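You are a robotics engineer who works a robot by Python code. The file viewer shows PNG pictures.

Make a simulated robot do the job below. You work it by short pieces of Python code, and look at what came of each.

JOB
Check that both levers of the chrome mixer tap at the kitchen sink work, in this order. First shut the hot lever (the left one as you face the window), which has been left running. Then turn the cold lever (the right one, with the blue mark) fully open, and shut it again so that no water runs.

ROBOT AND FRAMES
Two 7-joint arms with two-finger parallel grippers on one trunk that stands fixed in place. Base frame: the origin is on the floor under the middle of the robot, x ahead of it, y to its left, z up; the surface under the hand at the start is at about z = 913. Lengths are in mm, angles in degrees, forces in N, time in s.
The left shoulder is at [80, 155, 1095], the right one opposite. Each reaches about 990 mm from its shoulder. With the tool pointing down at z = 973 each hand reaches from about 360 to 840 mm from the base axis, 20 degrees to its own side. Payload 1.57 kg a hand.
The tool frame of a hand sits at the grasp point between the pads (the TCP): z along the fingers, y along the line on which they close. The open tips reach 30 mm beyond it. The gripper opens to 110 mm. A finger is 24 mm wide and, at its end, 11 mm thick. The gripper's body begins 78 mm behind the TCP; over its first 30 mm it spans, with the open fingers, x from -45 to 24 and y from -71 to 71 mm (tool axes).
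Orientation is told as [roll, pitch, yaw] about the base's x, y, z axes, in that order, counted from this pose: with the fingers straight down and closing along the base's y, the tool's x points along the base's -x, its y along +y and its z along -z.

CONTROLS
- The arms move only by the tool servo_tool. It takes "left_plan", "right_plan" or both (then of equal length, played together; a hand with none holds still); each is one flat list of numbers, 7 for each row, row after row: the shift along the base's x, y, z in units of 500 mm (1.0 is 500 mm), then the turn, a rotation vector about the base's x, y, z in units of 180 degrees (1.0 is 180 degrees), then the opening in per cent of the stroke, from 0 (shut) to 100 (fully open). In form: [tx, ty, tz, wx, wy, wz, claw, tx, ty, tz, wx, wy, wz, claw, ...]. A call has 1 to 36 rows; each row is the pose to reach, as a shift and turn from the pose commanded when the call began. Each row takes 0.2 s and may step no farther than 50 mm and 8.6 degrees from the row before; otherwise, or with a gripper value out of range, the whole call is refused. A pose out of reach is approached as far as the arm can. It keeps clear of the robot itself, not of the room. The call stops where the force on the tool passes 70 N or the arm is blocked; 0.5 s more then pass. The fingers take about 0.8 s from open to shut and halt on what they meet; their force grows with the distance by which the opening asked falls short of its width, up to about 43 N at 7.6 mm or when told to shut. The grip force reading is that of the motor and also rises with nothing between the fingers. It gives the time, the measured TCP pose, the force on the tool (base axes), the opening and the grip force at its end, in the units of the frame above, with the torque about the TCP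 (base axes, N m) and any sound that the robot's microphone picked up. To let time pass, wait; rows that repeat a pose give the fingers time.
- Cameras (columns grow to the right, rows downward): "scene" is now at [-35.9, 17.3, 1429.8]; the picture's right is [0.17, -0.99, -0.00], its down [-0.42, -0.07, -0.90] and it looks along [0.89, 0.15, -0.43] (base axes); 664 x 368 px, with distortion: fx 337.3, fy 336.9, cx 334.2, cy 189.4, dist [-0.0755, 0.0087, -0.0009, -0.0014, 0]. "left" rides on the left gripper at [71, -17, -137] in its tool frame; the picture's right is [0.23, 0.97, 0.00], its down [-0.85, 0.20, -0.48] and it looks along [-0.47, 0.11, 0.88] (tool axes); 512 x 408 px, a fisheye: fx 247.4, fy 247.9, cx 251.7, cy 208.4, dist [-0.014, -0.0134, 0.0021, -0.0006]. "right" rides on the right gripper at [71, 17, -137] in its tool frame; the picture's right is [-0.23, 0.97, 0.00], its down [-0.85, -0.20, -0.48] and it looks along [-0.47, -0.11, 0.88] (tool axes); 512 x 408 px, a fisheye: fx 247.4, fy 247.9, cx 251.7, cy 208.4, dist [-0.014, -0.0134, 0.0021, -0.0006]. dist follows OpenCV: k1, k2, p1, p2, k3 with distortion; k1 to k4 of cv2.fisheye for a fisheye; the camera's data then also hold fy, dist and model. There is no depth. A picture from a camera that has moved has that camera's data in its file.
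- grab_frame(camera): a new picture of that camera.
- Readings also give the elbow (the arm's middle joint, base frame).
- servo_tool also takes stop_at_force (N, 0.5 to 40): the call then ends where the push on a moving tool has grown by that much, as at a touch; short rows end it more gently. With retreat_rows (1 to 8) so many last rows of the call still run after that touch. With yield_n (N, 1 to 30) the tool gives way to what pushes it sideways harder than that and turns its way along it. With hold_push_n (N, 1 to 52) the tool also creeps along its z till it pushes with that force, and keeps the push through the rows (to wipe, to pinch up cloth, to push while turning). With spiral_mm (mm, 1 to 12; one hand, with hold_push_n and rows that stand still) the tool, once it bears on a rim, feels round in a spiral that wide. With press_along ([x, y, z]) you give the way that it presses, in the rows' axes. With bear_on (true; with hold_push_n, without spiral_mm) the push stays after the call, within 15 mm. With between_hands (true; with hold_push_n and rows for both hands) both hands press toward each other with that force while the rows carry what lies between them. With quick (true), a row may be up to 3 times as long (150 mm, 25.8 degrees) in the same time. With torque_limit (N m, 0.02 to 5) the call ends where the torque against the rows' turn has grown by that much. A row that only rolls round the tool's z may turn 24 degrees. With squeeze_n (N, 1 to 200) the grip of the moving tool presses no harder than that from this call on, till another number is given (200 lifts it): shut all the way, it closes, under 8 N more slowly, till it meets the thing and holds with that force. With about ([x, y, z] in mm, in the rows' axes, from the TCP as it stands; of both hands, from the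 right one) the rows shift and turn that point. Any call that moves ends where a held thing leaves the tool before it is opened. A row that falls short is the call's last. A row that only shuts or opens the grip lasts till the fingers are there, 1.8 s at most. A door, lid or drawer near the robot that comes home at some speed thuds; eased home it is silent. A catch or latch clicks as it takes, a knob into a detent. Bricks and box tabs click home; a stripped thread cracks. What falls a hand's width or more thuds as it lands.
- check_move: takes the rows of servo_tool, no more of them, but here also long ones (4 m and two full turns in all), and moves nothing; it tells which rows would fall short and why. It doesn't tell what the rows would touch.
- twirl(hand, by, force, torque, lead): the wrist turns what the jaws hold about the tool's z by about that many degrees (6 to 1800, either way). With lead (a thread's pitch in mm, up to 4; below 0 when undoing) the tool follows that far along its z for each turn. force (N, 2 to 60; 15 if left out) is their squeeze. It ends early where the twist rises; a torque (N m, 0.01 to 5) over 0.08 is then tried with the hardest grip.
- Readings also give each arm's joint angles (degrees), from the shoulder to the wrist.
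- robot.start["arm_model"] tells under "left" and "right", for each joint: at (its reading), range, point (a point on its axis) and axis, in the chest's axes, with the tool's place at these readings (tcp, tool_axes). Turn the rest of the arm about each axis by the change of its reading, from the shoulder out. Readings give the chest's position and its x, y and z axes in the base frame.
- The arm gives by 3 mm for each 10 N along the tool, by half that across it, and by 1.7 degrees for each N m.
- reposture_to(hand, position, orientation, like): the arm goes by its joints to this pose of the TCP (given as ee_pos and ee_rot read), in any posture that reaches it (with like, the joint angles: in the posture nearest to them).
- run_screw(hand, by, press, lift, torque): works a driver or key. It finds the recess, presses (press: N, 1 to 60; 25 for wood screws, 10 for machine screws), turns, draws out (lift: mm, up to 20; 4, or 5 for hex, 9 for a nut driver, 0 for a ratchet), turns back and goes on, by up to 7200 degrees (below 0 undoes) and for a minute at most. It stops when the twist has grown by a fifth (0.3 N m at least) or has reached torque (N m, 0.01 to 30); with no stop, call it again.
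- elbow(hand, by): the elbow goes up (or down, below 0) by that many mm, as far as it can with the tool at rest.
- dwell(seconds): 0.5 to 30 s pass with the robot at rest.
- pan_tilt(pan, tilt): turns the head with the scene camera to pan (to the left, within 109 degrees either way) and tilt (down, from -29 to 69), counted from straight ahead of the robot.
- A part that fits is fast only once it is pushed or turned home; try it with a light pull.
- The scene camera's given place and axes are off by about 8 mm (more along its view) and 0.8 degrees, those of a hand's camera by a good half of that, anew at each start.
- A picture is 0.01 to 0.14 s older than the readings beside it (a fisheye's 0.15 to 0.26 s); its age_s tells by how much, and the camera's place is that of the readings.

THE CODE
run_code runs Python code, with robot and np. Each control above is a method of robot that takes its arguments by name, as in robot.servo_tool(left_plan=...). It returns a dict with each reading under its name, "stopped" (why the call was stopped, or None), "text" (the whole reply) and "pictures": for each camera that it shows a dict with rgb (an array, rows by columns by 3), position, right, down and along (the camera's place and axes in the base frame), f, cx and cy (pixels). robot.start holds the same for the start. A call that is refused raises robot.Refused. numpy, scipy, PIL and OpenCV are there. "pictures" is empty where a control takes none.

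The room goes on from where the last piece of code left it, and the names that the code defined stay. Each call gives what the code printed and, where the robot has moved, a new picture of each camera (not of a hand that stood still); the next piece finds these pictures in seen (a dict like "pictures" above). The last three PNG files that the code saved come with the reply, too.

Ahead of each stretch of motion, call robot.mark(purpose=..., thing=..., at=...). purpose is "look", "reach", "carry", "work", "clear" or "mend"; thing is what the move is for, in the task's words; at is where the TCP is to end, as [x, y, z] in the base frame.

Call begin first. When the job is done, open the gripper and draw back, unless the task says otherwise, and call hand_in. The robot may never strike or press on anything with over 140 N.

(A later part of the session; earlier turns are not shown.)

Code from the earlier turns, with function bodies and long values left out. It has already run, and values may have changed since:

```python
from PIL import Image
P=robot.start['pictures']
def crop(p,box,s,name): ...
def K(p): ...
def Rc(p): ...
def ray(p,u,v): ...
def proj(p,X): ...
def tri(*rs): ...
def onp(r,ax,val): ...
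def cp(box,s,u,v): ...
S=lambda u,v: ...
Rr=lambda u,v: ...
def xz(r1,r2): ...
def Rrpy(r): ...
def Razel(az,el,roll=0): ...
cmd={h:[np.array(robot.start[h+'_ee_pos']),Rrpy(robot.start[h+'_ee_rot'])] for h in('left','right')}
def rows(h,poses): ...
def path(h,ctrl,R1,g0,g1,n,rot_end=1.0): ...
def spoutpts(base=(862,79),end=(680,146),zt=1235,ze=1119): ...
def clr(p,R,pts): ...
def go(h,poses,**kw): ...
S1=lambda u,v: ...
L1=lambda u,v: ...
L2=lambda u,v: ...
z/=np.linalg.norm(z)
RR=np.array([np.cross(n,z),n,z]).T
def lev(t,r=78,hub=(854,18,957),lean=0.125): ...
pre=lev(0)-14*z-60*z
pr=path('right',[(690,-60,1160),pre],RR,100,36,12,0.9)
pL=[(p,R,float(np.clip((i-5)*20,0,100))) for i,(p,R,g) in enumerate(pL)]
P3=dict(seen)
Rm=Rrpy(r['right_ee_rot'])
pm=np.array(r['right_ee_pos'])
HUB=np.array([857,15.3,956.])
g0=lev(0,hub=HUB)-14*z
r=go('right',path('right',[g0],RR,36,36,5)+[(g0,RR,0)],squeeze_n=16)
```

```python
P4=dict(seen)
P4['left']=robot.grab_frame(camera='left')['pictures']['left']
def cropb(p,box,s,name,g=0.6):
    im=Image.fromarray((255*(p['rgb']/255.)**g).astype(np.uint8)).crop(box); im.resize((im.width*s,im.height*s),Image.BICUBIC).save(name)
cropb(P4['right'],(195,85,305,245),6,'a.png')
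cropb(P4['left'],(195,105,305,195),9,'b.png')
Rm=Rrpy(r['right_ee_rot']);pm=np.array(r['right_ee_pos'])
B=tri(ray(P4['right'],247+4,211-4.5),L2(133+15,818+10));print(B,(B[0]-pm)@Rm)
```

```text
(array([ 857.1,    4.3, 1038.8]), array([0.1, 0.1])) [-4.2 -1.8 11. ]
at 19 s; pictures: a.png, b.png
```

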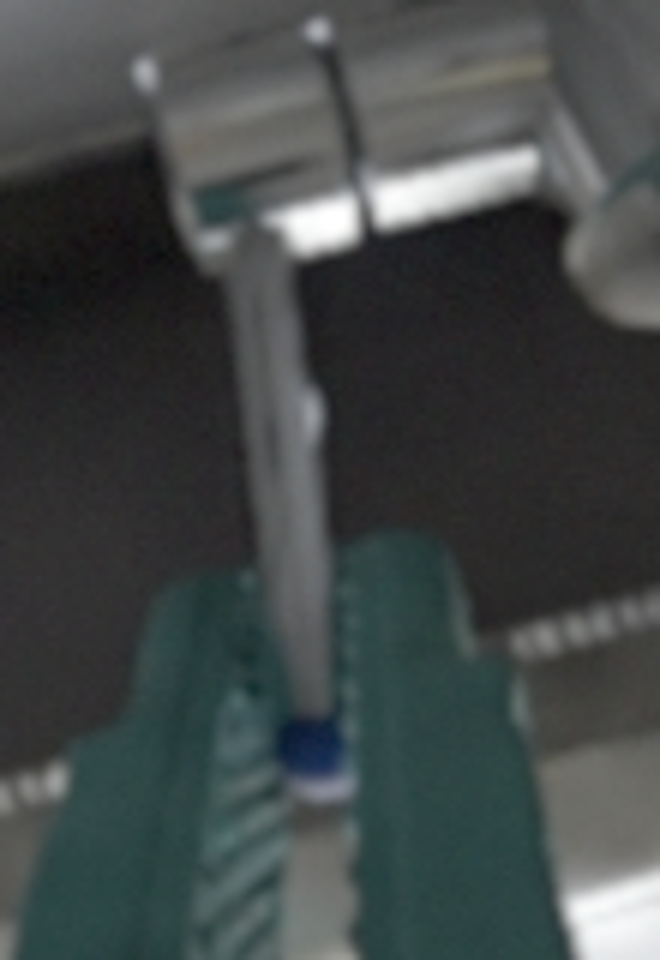

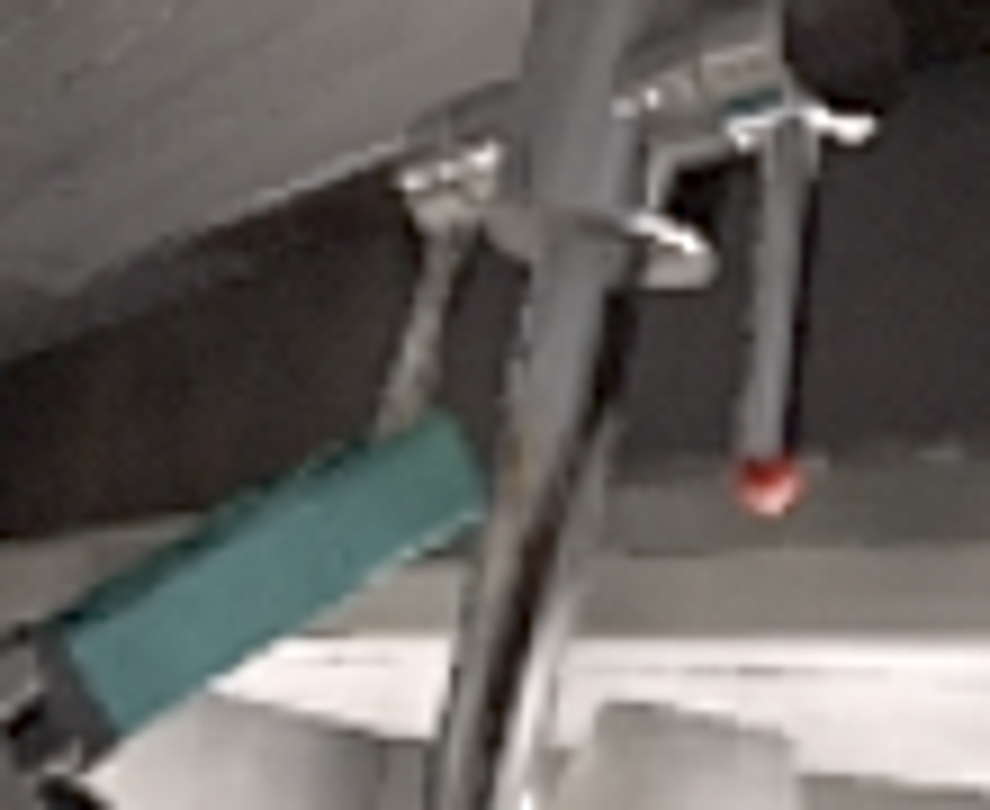

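```python
def tcp(t): return lev(t,hub=HUB)-14*z+np.array([0,-1.0*np.sin(np.radians(t)),0])
robot.mark(purpose='work',thing='cold lever',at=[float(x) for x in tcp(90)])
r=go('right',[(tcp(t),RR,0) for t in np.linspace(0,97,28)[1:]],stop_at_force=12)
P5={c:robot.grab_frame(camera=c)['pictures'][c] for c in('left','right','scene')}
cropb(P5['right'],(180,110,400,270),4,'a.png')
cropb(P5['left'],(170,85,305,195),7,'b.png')
```

```text
time_s: 24.5
left_ee_pos: [720.9, 308.9, 1120.3]
left_ee_rot: [-0.2, -62.1, -64.8]
left_contact_force: [-0.4, -1.1, -0.6]
left_moment: [0.01, -0.01, 0.03]
left_width: 110.1
left_grasp_force: 0.0
left_joint angles: [34.3, 42.0, 7.2, 66.4, 50.3, 79.2, -109.6]
left_elbow: [323.4, 356.6, 1332.8]
right_ee_pos: [771.6, 3.1, 985.4]
right_ee_rot: [10.1, -46.2, 0.5]
right_contact_force: [-1.8, 0.8, -0.5]
right_moment: [0.1, -0.08, 0.14]
right_width: 9.5
right_grasp_force: 19.4
right_joint angles: [-23.0, 39.7, -13.6, 101.3, -14.7, -5.7, 22.5]
right_elbow: [341.6, -101.7, 1383.1]
right joints allow a turn about the tool's z of: [310.0, -320.0]
chest position: [83.7, 1.5, 1094.1]
chest axes: [[1.0, -0.0001, -0.0037], [0.0001, 1.0, -0.0012], [0.0037, 0.0012, 1.0]]
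head pan, tilt: [9.6, 25.2]
stopped in row 25 (right hand): the force on the tool changed by as much as was asked; the commanded pose now lies on the row's line, as far along as the tool got
at 26 s; pictures: scene, right, a.png, b.png
```

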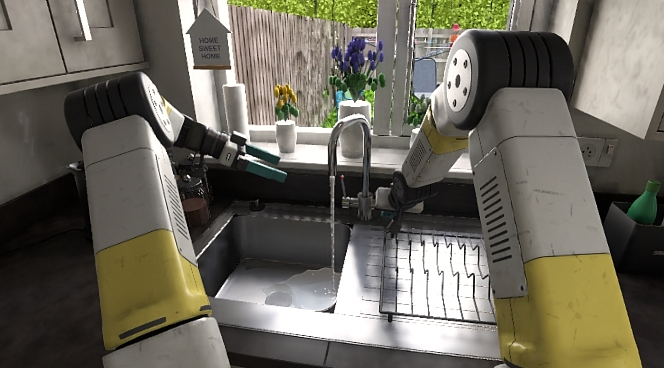

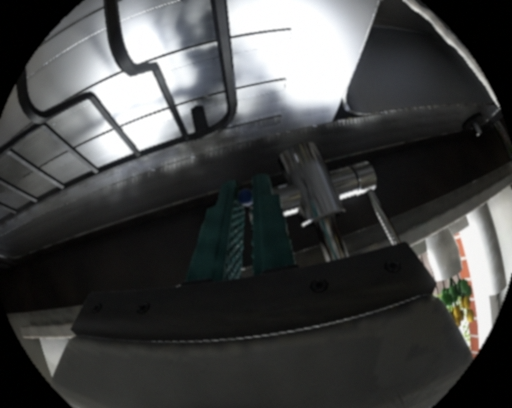

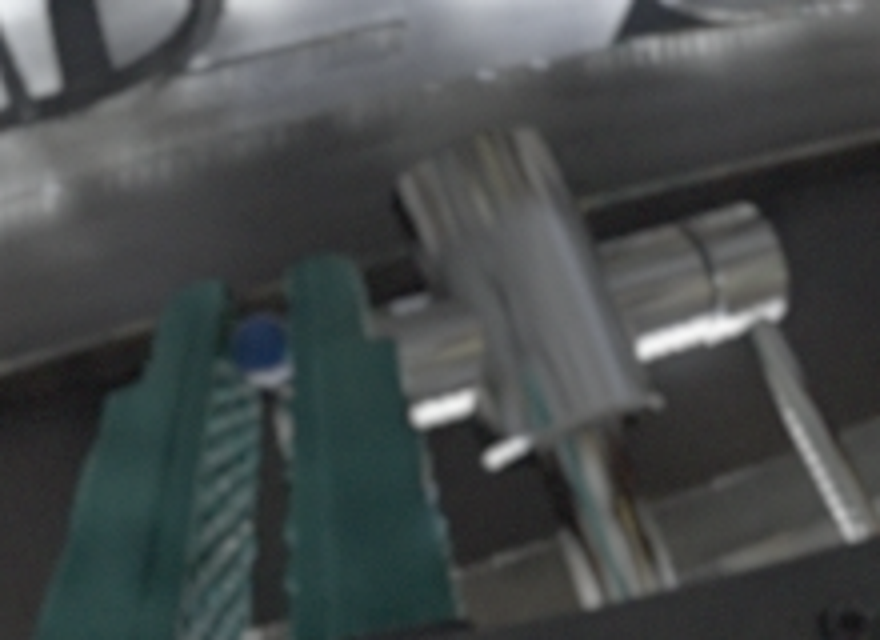

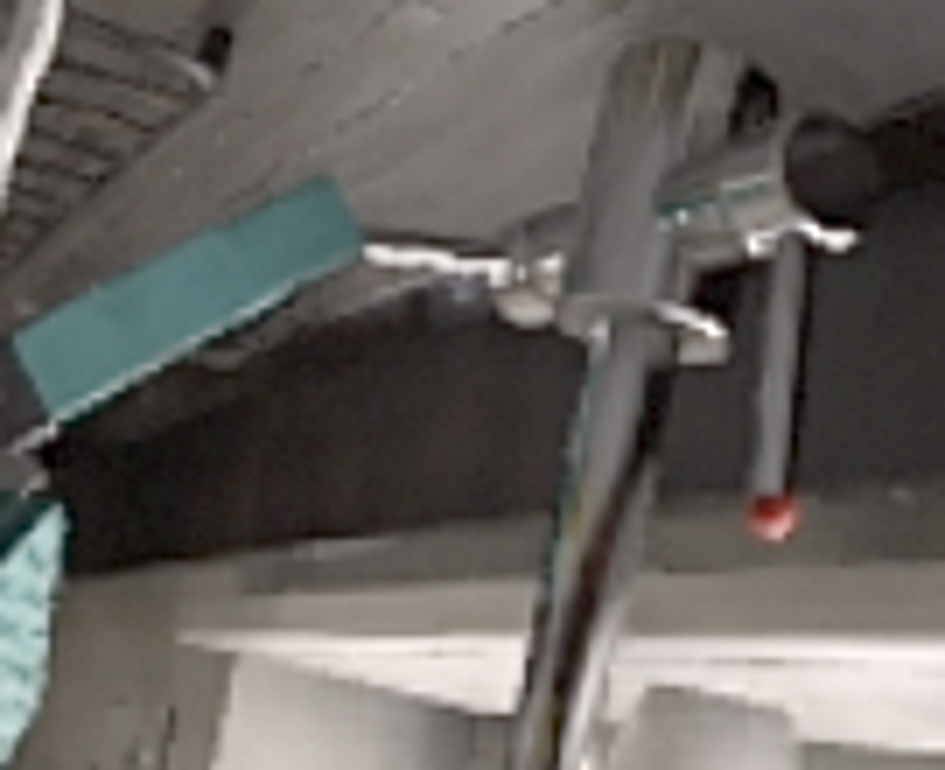

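```python
Rm=Rrpy(r['right_ee_rot']);pm=np.array(r['right_ee_pos'])
u,v=cp((180,110),4,262,347)
for t in (70,75,78,80,85,90):
    b=lev(t,83,HUB); print(t,proj(P5['right'],b)-[4,-4.5],(u,v),(b-pm)@Rm,(proj(P5['left'],[lev(t,58,HUB),lev(t,16,HUB)])-[2,1.5]+.5-(170,85)).ravel()*7,tcp(t))
print('cam',P5['right']['position'])
print('rack corner',tri(ray(P5['right'],232,112),ray(P['scene'],386,232)))
```

```text
70 [[252.2 216.1]] (245.125, 196.375) [-4.4  0.7  6.3] [357.9 273.2 500.5 267.1] [773.9   2.3 992.4]
75 [[249.2 205.5]] (245.125, 196.375) [2.1 0.1 9.4] [357.  255.5 500.2 262.4] [771.9   2.3 986. ]
78 [[247.3 199.2]] (245.125, 196.375) [ 5.8 -0.2 11.6] [357.2 245.  500.2 259.6] [770.9   2.3 982. ]
80 [[246.1 195. ]] (245.125, 196.375) [ 8.3 -0.5 13.1] [357.6 238.  500.3 257.7] [770.4   2.3 979.3]
85 [[243.  184.9]] (245.125, 196.375) [14.1 -1.3 17.4] [359.7 220.9 500.8 253.1] [769.5   2.3 972.6]
90 [[240.  175.3]] (245.125, 196.375) [19.5 -2.1 22.1] [363.2 204.2 501.6 248.6] [769.2   2.3 965.8]
cam [ 622.3   -6.7 1026.6]
rack corner (array([716.7,   6.1, 953.3]), array([3.5, 3.5]))
at 26 s; pictures: none, as the robot has not moved
```

```python
p0,Rq=cmd['right']
def rel(t,t0,r_=78): return lev(t,r_,HUB)-lev(t0,r_,HUB)
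robot.mark(purpose='work',thing='cold lever',at=[float(x) for x in p0+rel(90,79)])
r=go('right',[(p0+rel(t,79),Rq,0) for t in np.linspace(79,90,7)[1:]],stop_at_force=12)
def look():
    Q={c:robot.grab_frame(camera=c)['pictures'][c] for c in('left','right','scene')}
    cropb(Q['right'],(180,110,400,270),4,'a.png');cropb(Q['left'],(170,85,305,195),7,'b.png')
    im=Q['right']['rgb'].astype(float);w=np.clip(im[...,2]-im[...,1]-8,0,None);w[:160]=0;w[250:]=0;w[:,:225]=0;w[:,270:]=0
    yy,xx=np.indices(w.shape);uv=np.array([(w*xx).sum(),(w*yy).sum()])/w.sum()
    ts=np.arange(-10,105,.5);e=[np.linalg.norm(proj(Q['right'],lev(t,83,HUB))[0]-[4,-4.5]-uv) for t in ts]
    print('ball px',uv,'angle',ts[np.argmin(e)],min(e));return Q
P6=look()
```

```text
time_s: 28.1
left_ee_pos: [721.0, 309.1, 1120.3]
left_ee_rot: [-0.2, -62.1, -64.8]
left_contact_force: [0.3, -0.8, 0.9]
left_moment: [0.0, 0.02, 0.05]
left_width: 110.1
left_grasp_force: 0.1
left_joint angles: [34.3, 42.0, 7.2, 66.4, 50.3, 79.2, -109.6]
left_elbow: [323.4, 356.6, 1332.8]
right_ee_pos: [771.5, 3.1, 985.4]
right_ee_rot: [10.3, -46.4, 0.5]
right_contact_force: [-1.4, 1.0, 0.3]
right_moment: [-0.01, -0.06, 0.01]
right_width: 9.5
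right_grasp_force: 19.3
right_joint angles: [-23.1, 39.8, -13.8, 101.4, -14.5, -6.1, 22.4]
right_elbow: [342.1, -100.7, 1384.0]
right joints allow a turn about the tool's z of: [310.0, -320.0]
chest position: [83.6, 1.5, 1094.1]
chest axes: [[1.0, 0.0, -0.0036], [-0.0001, 1.0, -0.0012], [0.0036, 0.0012, 1.0]]
head pan, tilt: [9.6, 25.2]
stopped in row 4 (right hand): the force on the tool changed by as much as was asked; the commanded pose now lies on the row's line, as far along as the tool got
ball px [244.5 197.8] angle 79.5 1.6049547196110316
at 30 s; pictures: scene, a.png, b.png
```

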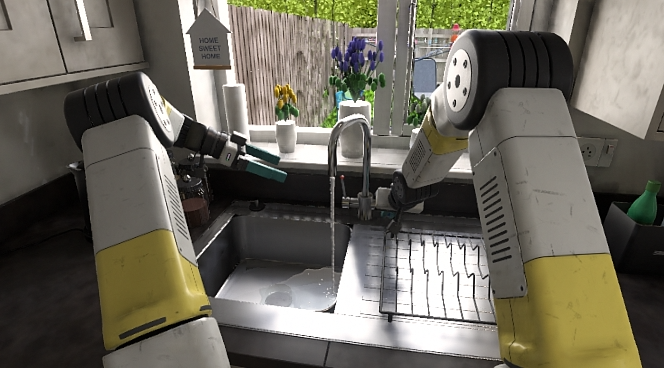

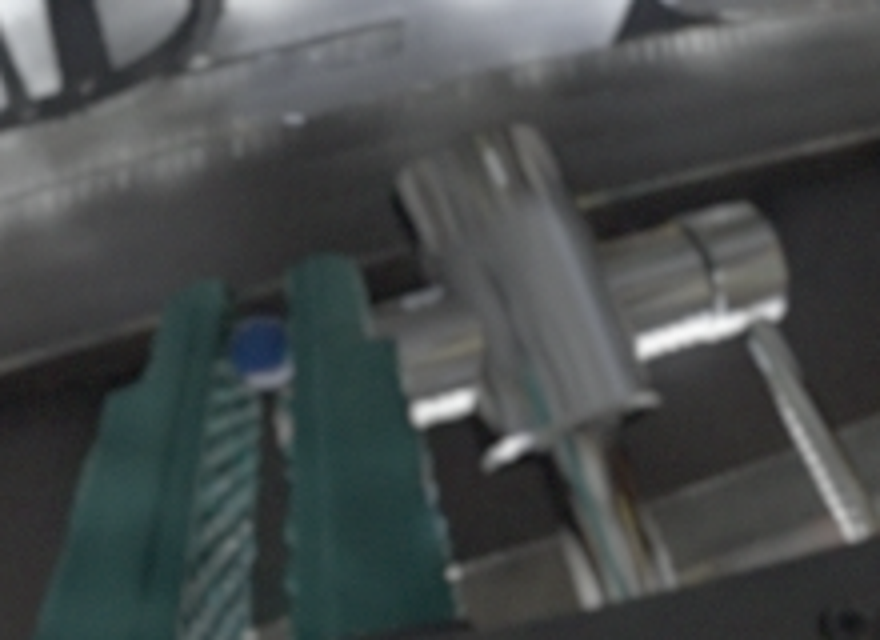

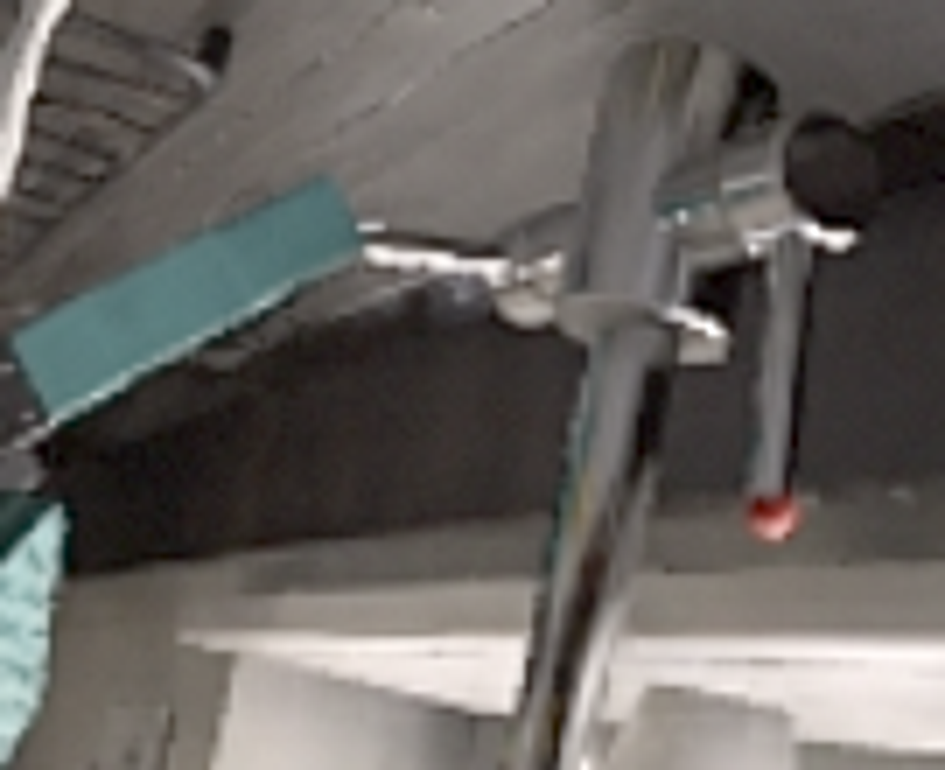

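```python
robot.mark(purpose='work',thing='cold lever',at=[float(x) for x in tcp(0)])
Rq=cmd['right'][1]
r=go('right',[(tcp(t)+[0,.8,0],Rq,0) for t in np.linspace(75.5,-12,26)[1:]],stop_at_force=12)
P7=look()
```

```text
time_s: 35.7
left_ee_pos: [721.1, 309.2, 1120.2]
left_ee_rot: [-0.2, -62.1, -64.8]
left_contact_force: [-0.4, 0.1, 0.7]
left_moment: [0.0, -0.01, 0.0]
left_width: 110.1
left_grasp_force: 0.1
left_joint angles: [34.3, 42.0, 7.2, 66.4, 50.3, 79.2, -109.6]
left_elbow: [323.4, 356.6, 1332.8]
right_ee_pos: [848.2, 3.1, 1045.4]
right_ee_rot: [11.7, -45.6, -0.5]
right_contact_force: [-2.7, -0.3, 0.0]
right_moment: [0.32, 0.14, 0.04]
right_width: 9.6
right_grasp_force: 19.7
right_joint angles: [-12.5, 43.0, -0.8, 80.5, -15.1, 11.8, 17.4]
right_elbow: [371.2, -134.2, 1363.4]
right joints allow a turn about the tool's z of: [220.0, -230.0]
chest position: [83.9, 1.4, 1094.1]
chest axes: [[1.0, 0.0001, -0.0038], [-0.0001, 1.0, -0.001], [0.0038, 0.001, 1.0]]
head pan, tilt: [9.6, 25.2]
stopped in row 24 (right hand): the force on the tool changed by as much as was asked; the commanded pose now lies on the row's line, as far along as the tool got
ball px [245.9 208. ] angle -0.5 1.942858854306852
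at 36 s; pictures: scene, right, a.png, b.png
```

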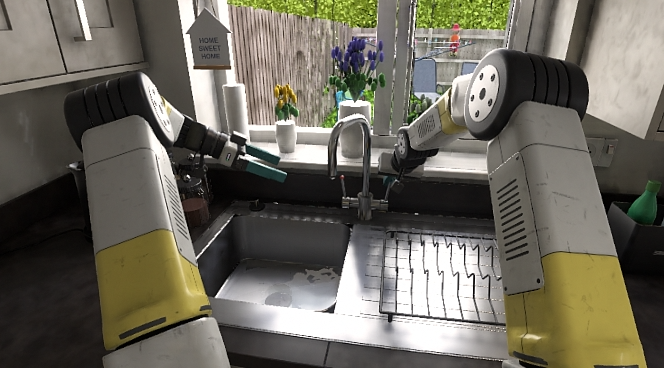

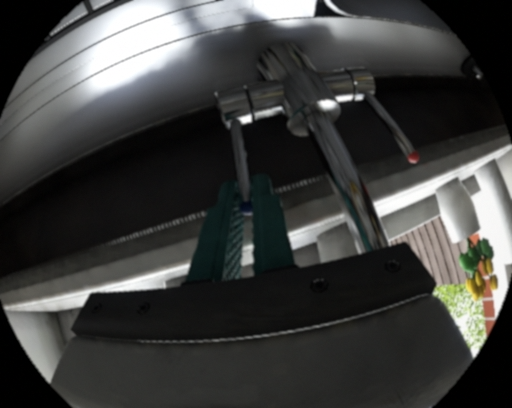

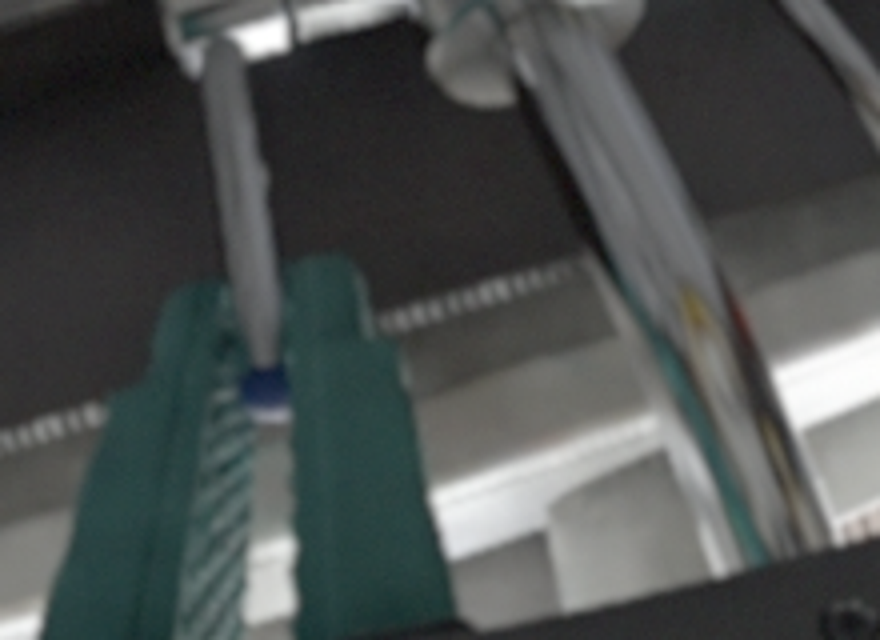

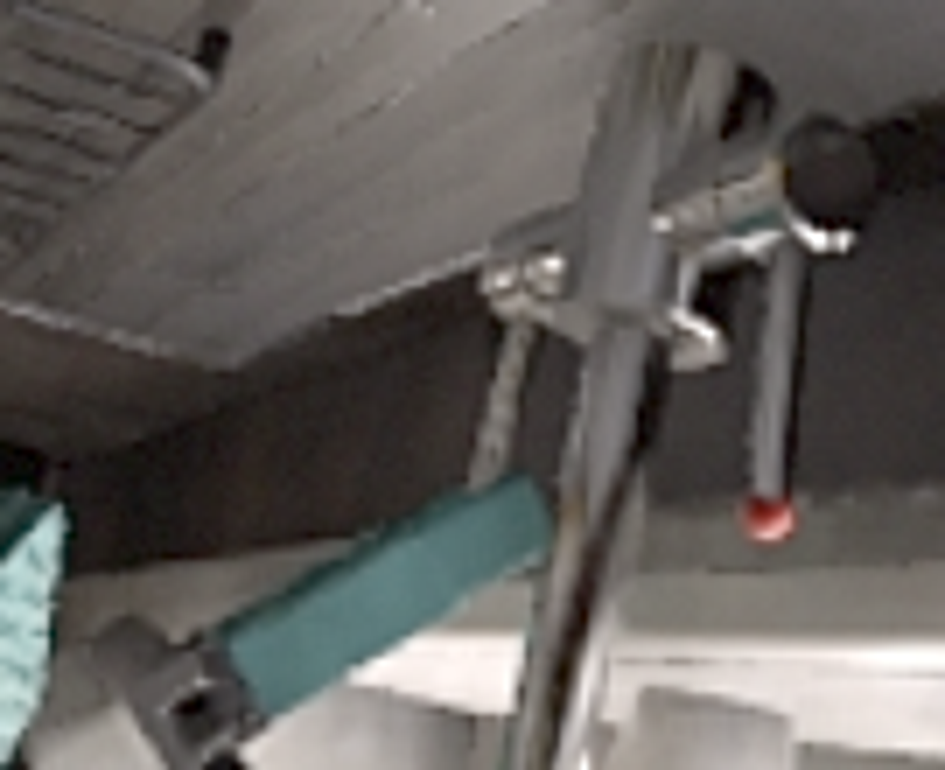

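```python
p0,Rq=cmd['right']; end=p0-170*z+[0,-40,0]
robot.mark(purpose='clear',thing='cold lever',at=[float(x) for x in end])
pp=path('right',[p0-100*z,end],Rq,40,40,9)
pp=[(p,R,float(np.clip(40+(i-3)*15,40,100))) for i,(p,R,g) in enumerate(pp)]
r=go('right',[(p0,Rq,40)]+pp)
robot.dwell(seconds=2)
Q={c:robot.grab_frame(camera=c)['pictures'][c] for c in('left','right','scene')}
def both(c,box,s,name,A,B):
    ims=[np.array(Image.fromarray(X[c]['rgb']).crop(box).resize(((box[2]-box[0])*s,(box[3]-box[1])*s),Image.BICUBIC)) for X in(A,B)]
    Image.fromarray(np.hstack(ims)).save(name)
both('scene',(310,100,410,260),5,'a.png',P,Q);both('left',(220,85,305,180),7,'b.png',P3,Q)
```

```text
time_s: 38.8
left_ee_pos: [720.9, 308.8, 1120.4]
left_ee_rot: [-0.1, -62.1, -65.0]
left_contact_force: [0.1, -0.5, -0.4]
left_moment: [0.0, -0.02, -0.04]
left_width: 110.1
left_grasp_force: 0.1
left_joint angles: [34.3, 42.1, 7.2, 66.3, 50.3, 79.2, -109.6]
left_elbow: [323.4, 356.6, 1332.8]
right_ee_pos: [729.6, -64.0, 1164.6]
right_ee_rot: [10.8, -46.2, 0.2]
right_contact_force: [0.0, -1.0, 0.2]
right_moment: [0.0, 0.03, -0.03]
right_width: 109.9
right_grasp_force: 0.1
right_joint angles: [-7.0, 17.9, 3.4, 101.3, -12.7, 15.6, 11.9]
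right_elbow: [234.3, -191.5, 1455.0]
right joints allow a turn about the tool's z of: [230.0, -230.0]
chest position: [83.4, 1.1, 1094.1]
chest axes: [[1.0, 0.0001, -0.0034], [-0.0001, 1.0, -0.0008], [0.0034, 0.0008, 1.0]]
head pan, tilt: [9.6, 25.2]
at 41 s; pictures: scene, right, a.png, b.png
```

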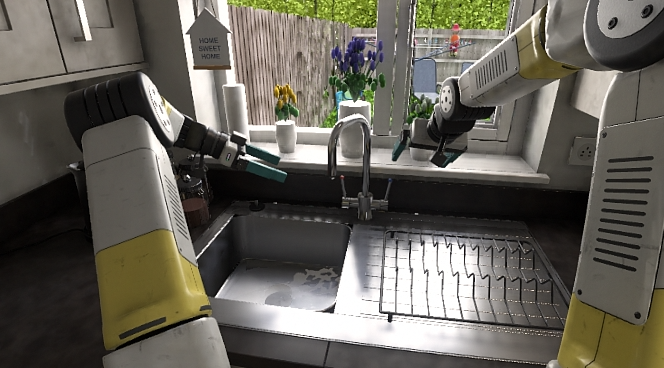

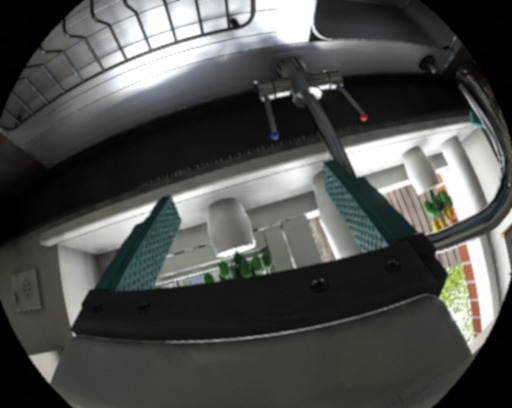

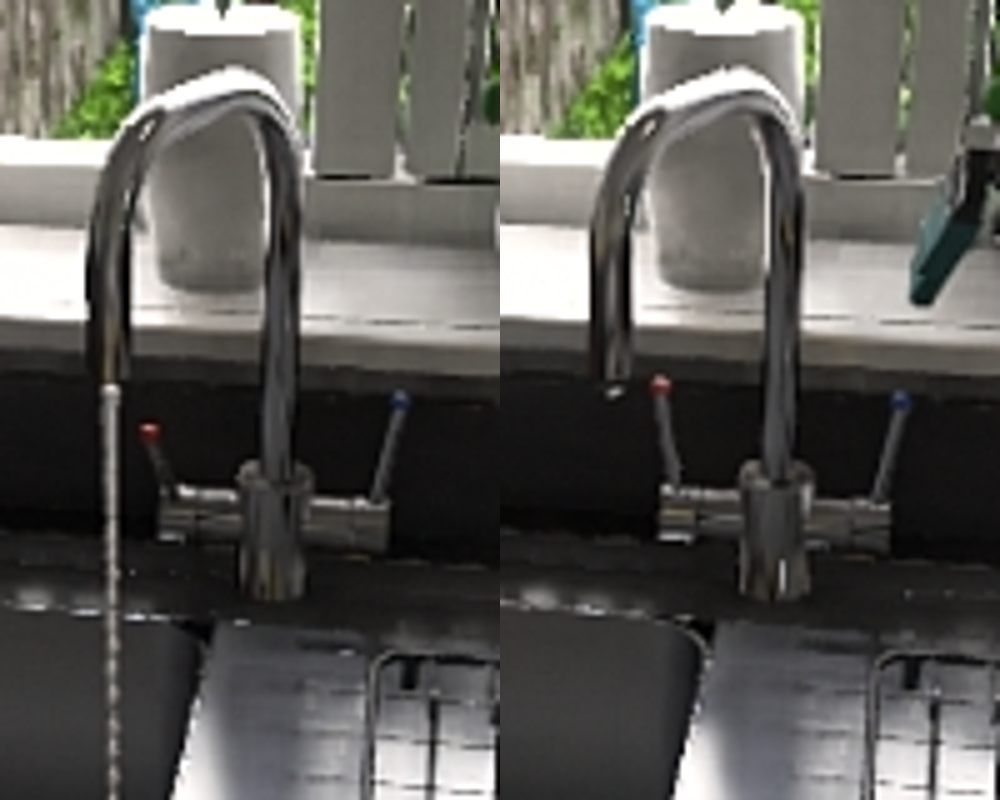

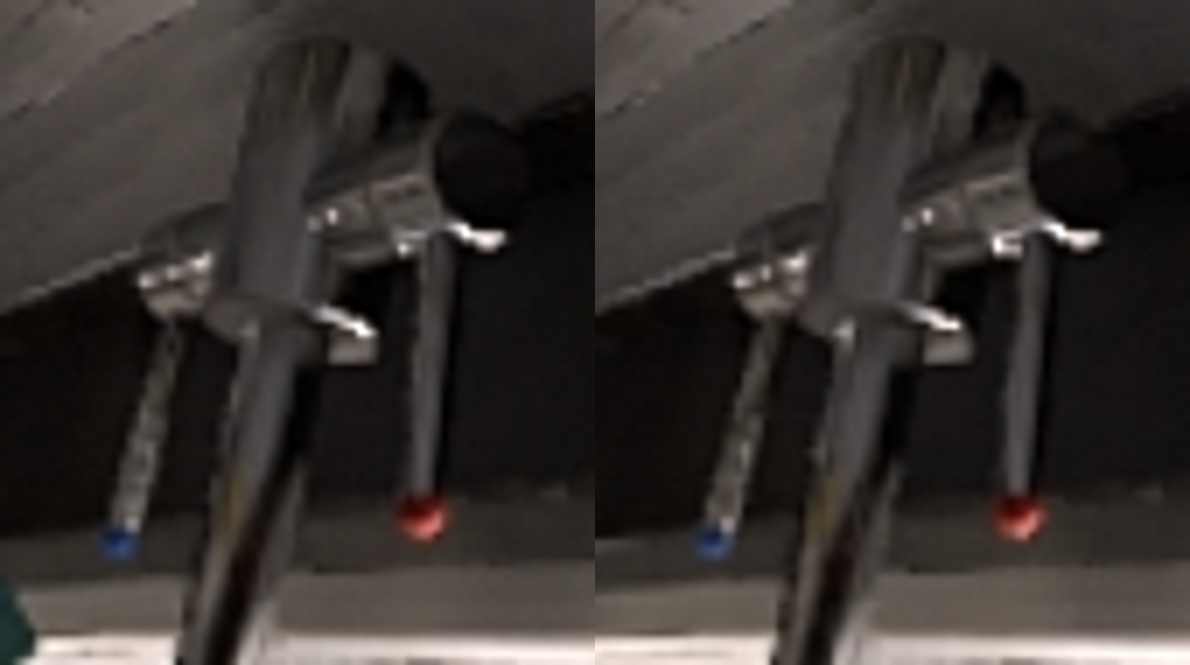

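```python
robot.dwell(seconds=5)
ims=[P3['scene']['rgb'][160:300,320:346]]
for i in range(9): ims.append(robot.grab_frame(camera='scene')['pictures']['scene']['rgb'][160:300,320:346])
im=np.hstack(ims);Image.fromarray(im).resize((im.shape[1]*5,im.shape[0]*5),Image.BICUBIC).save('a.png')
```

```text
at 46 s; pictures: scene, a.png
```

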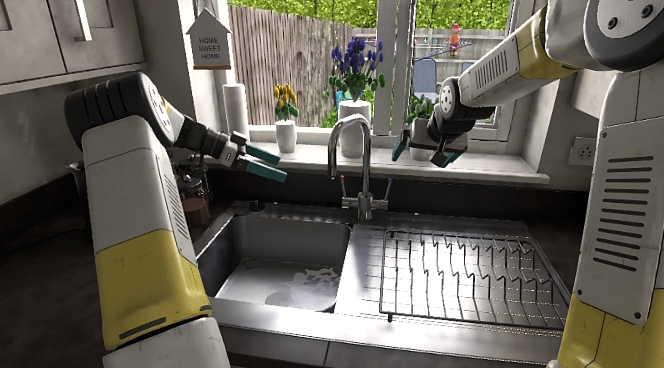

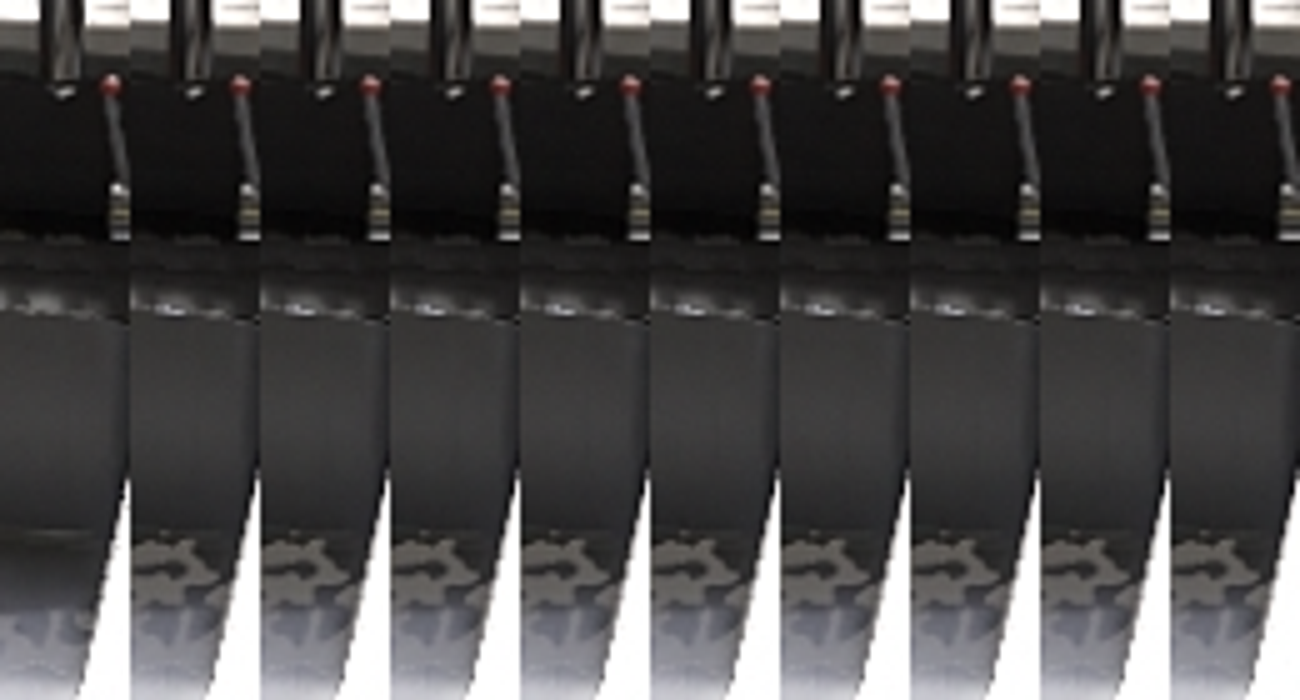

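Request:
hand_in()

```text
Handed in.
```

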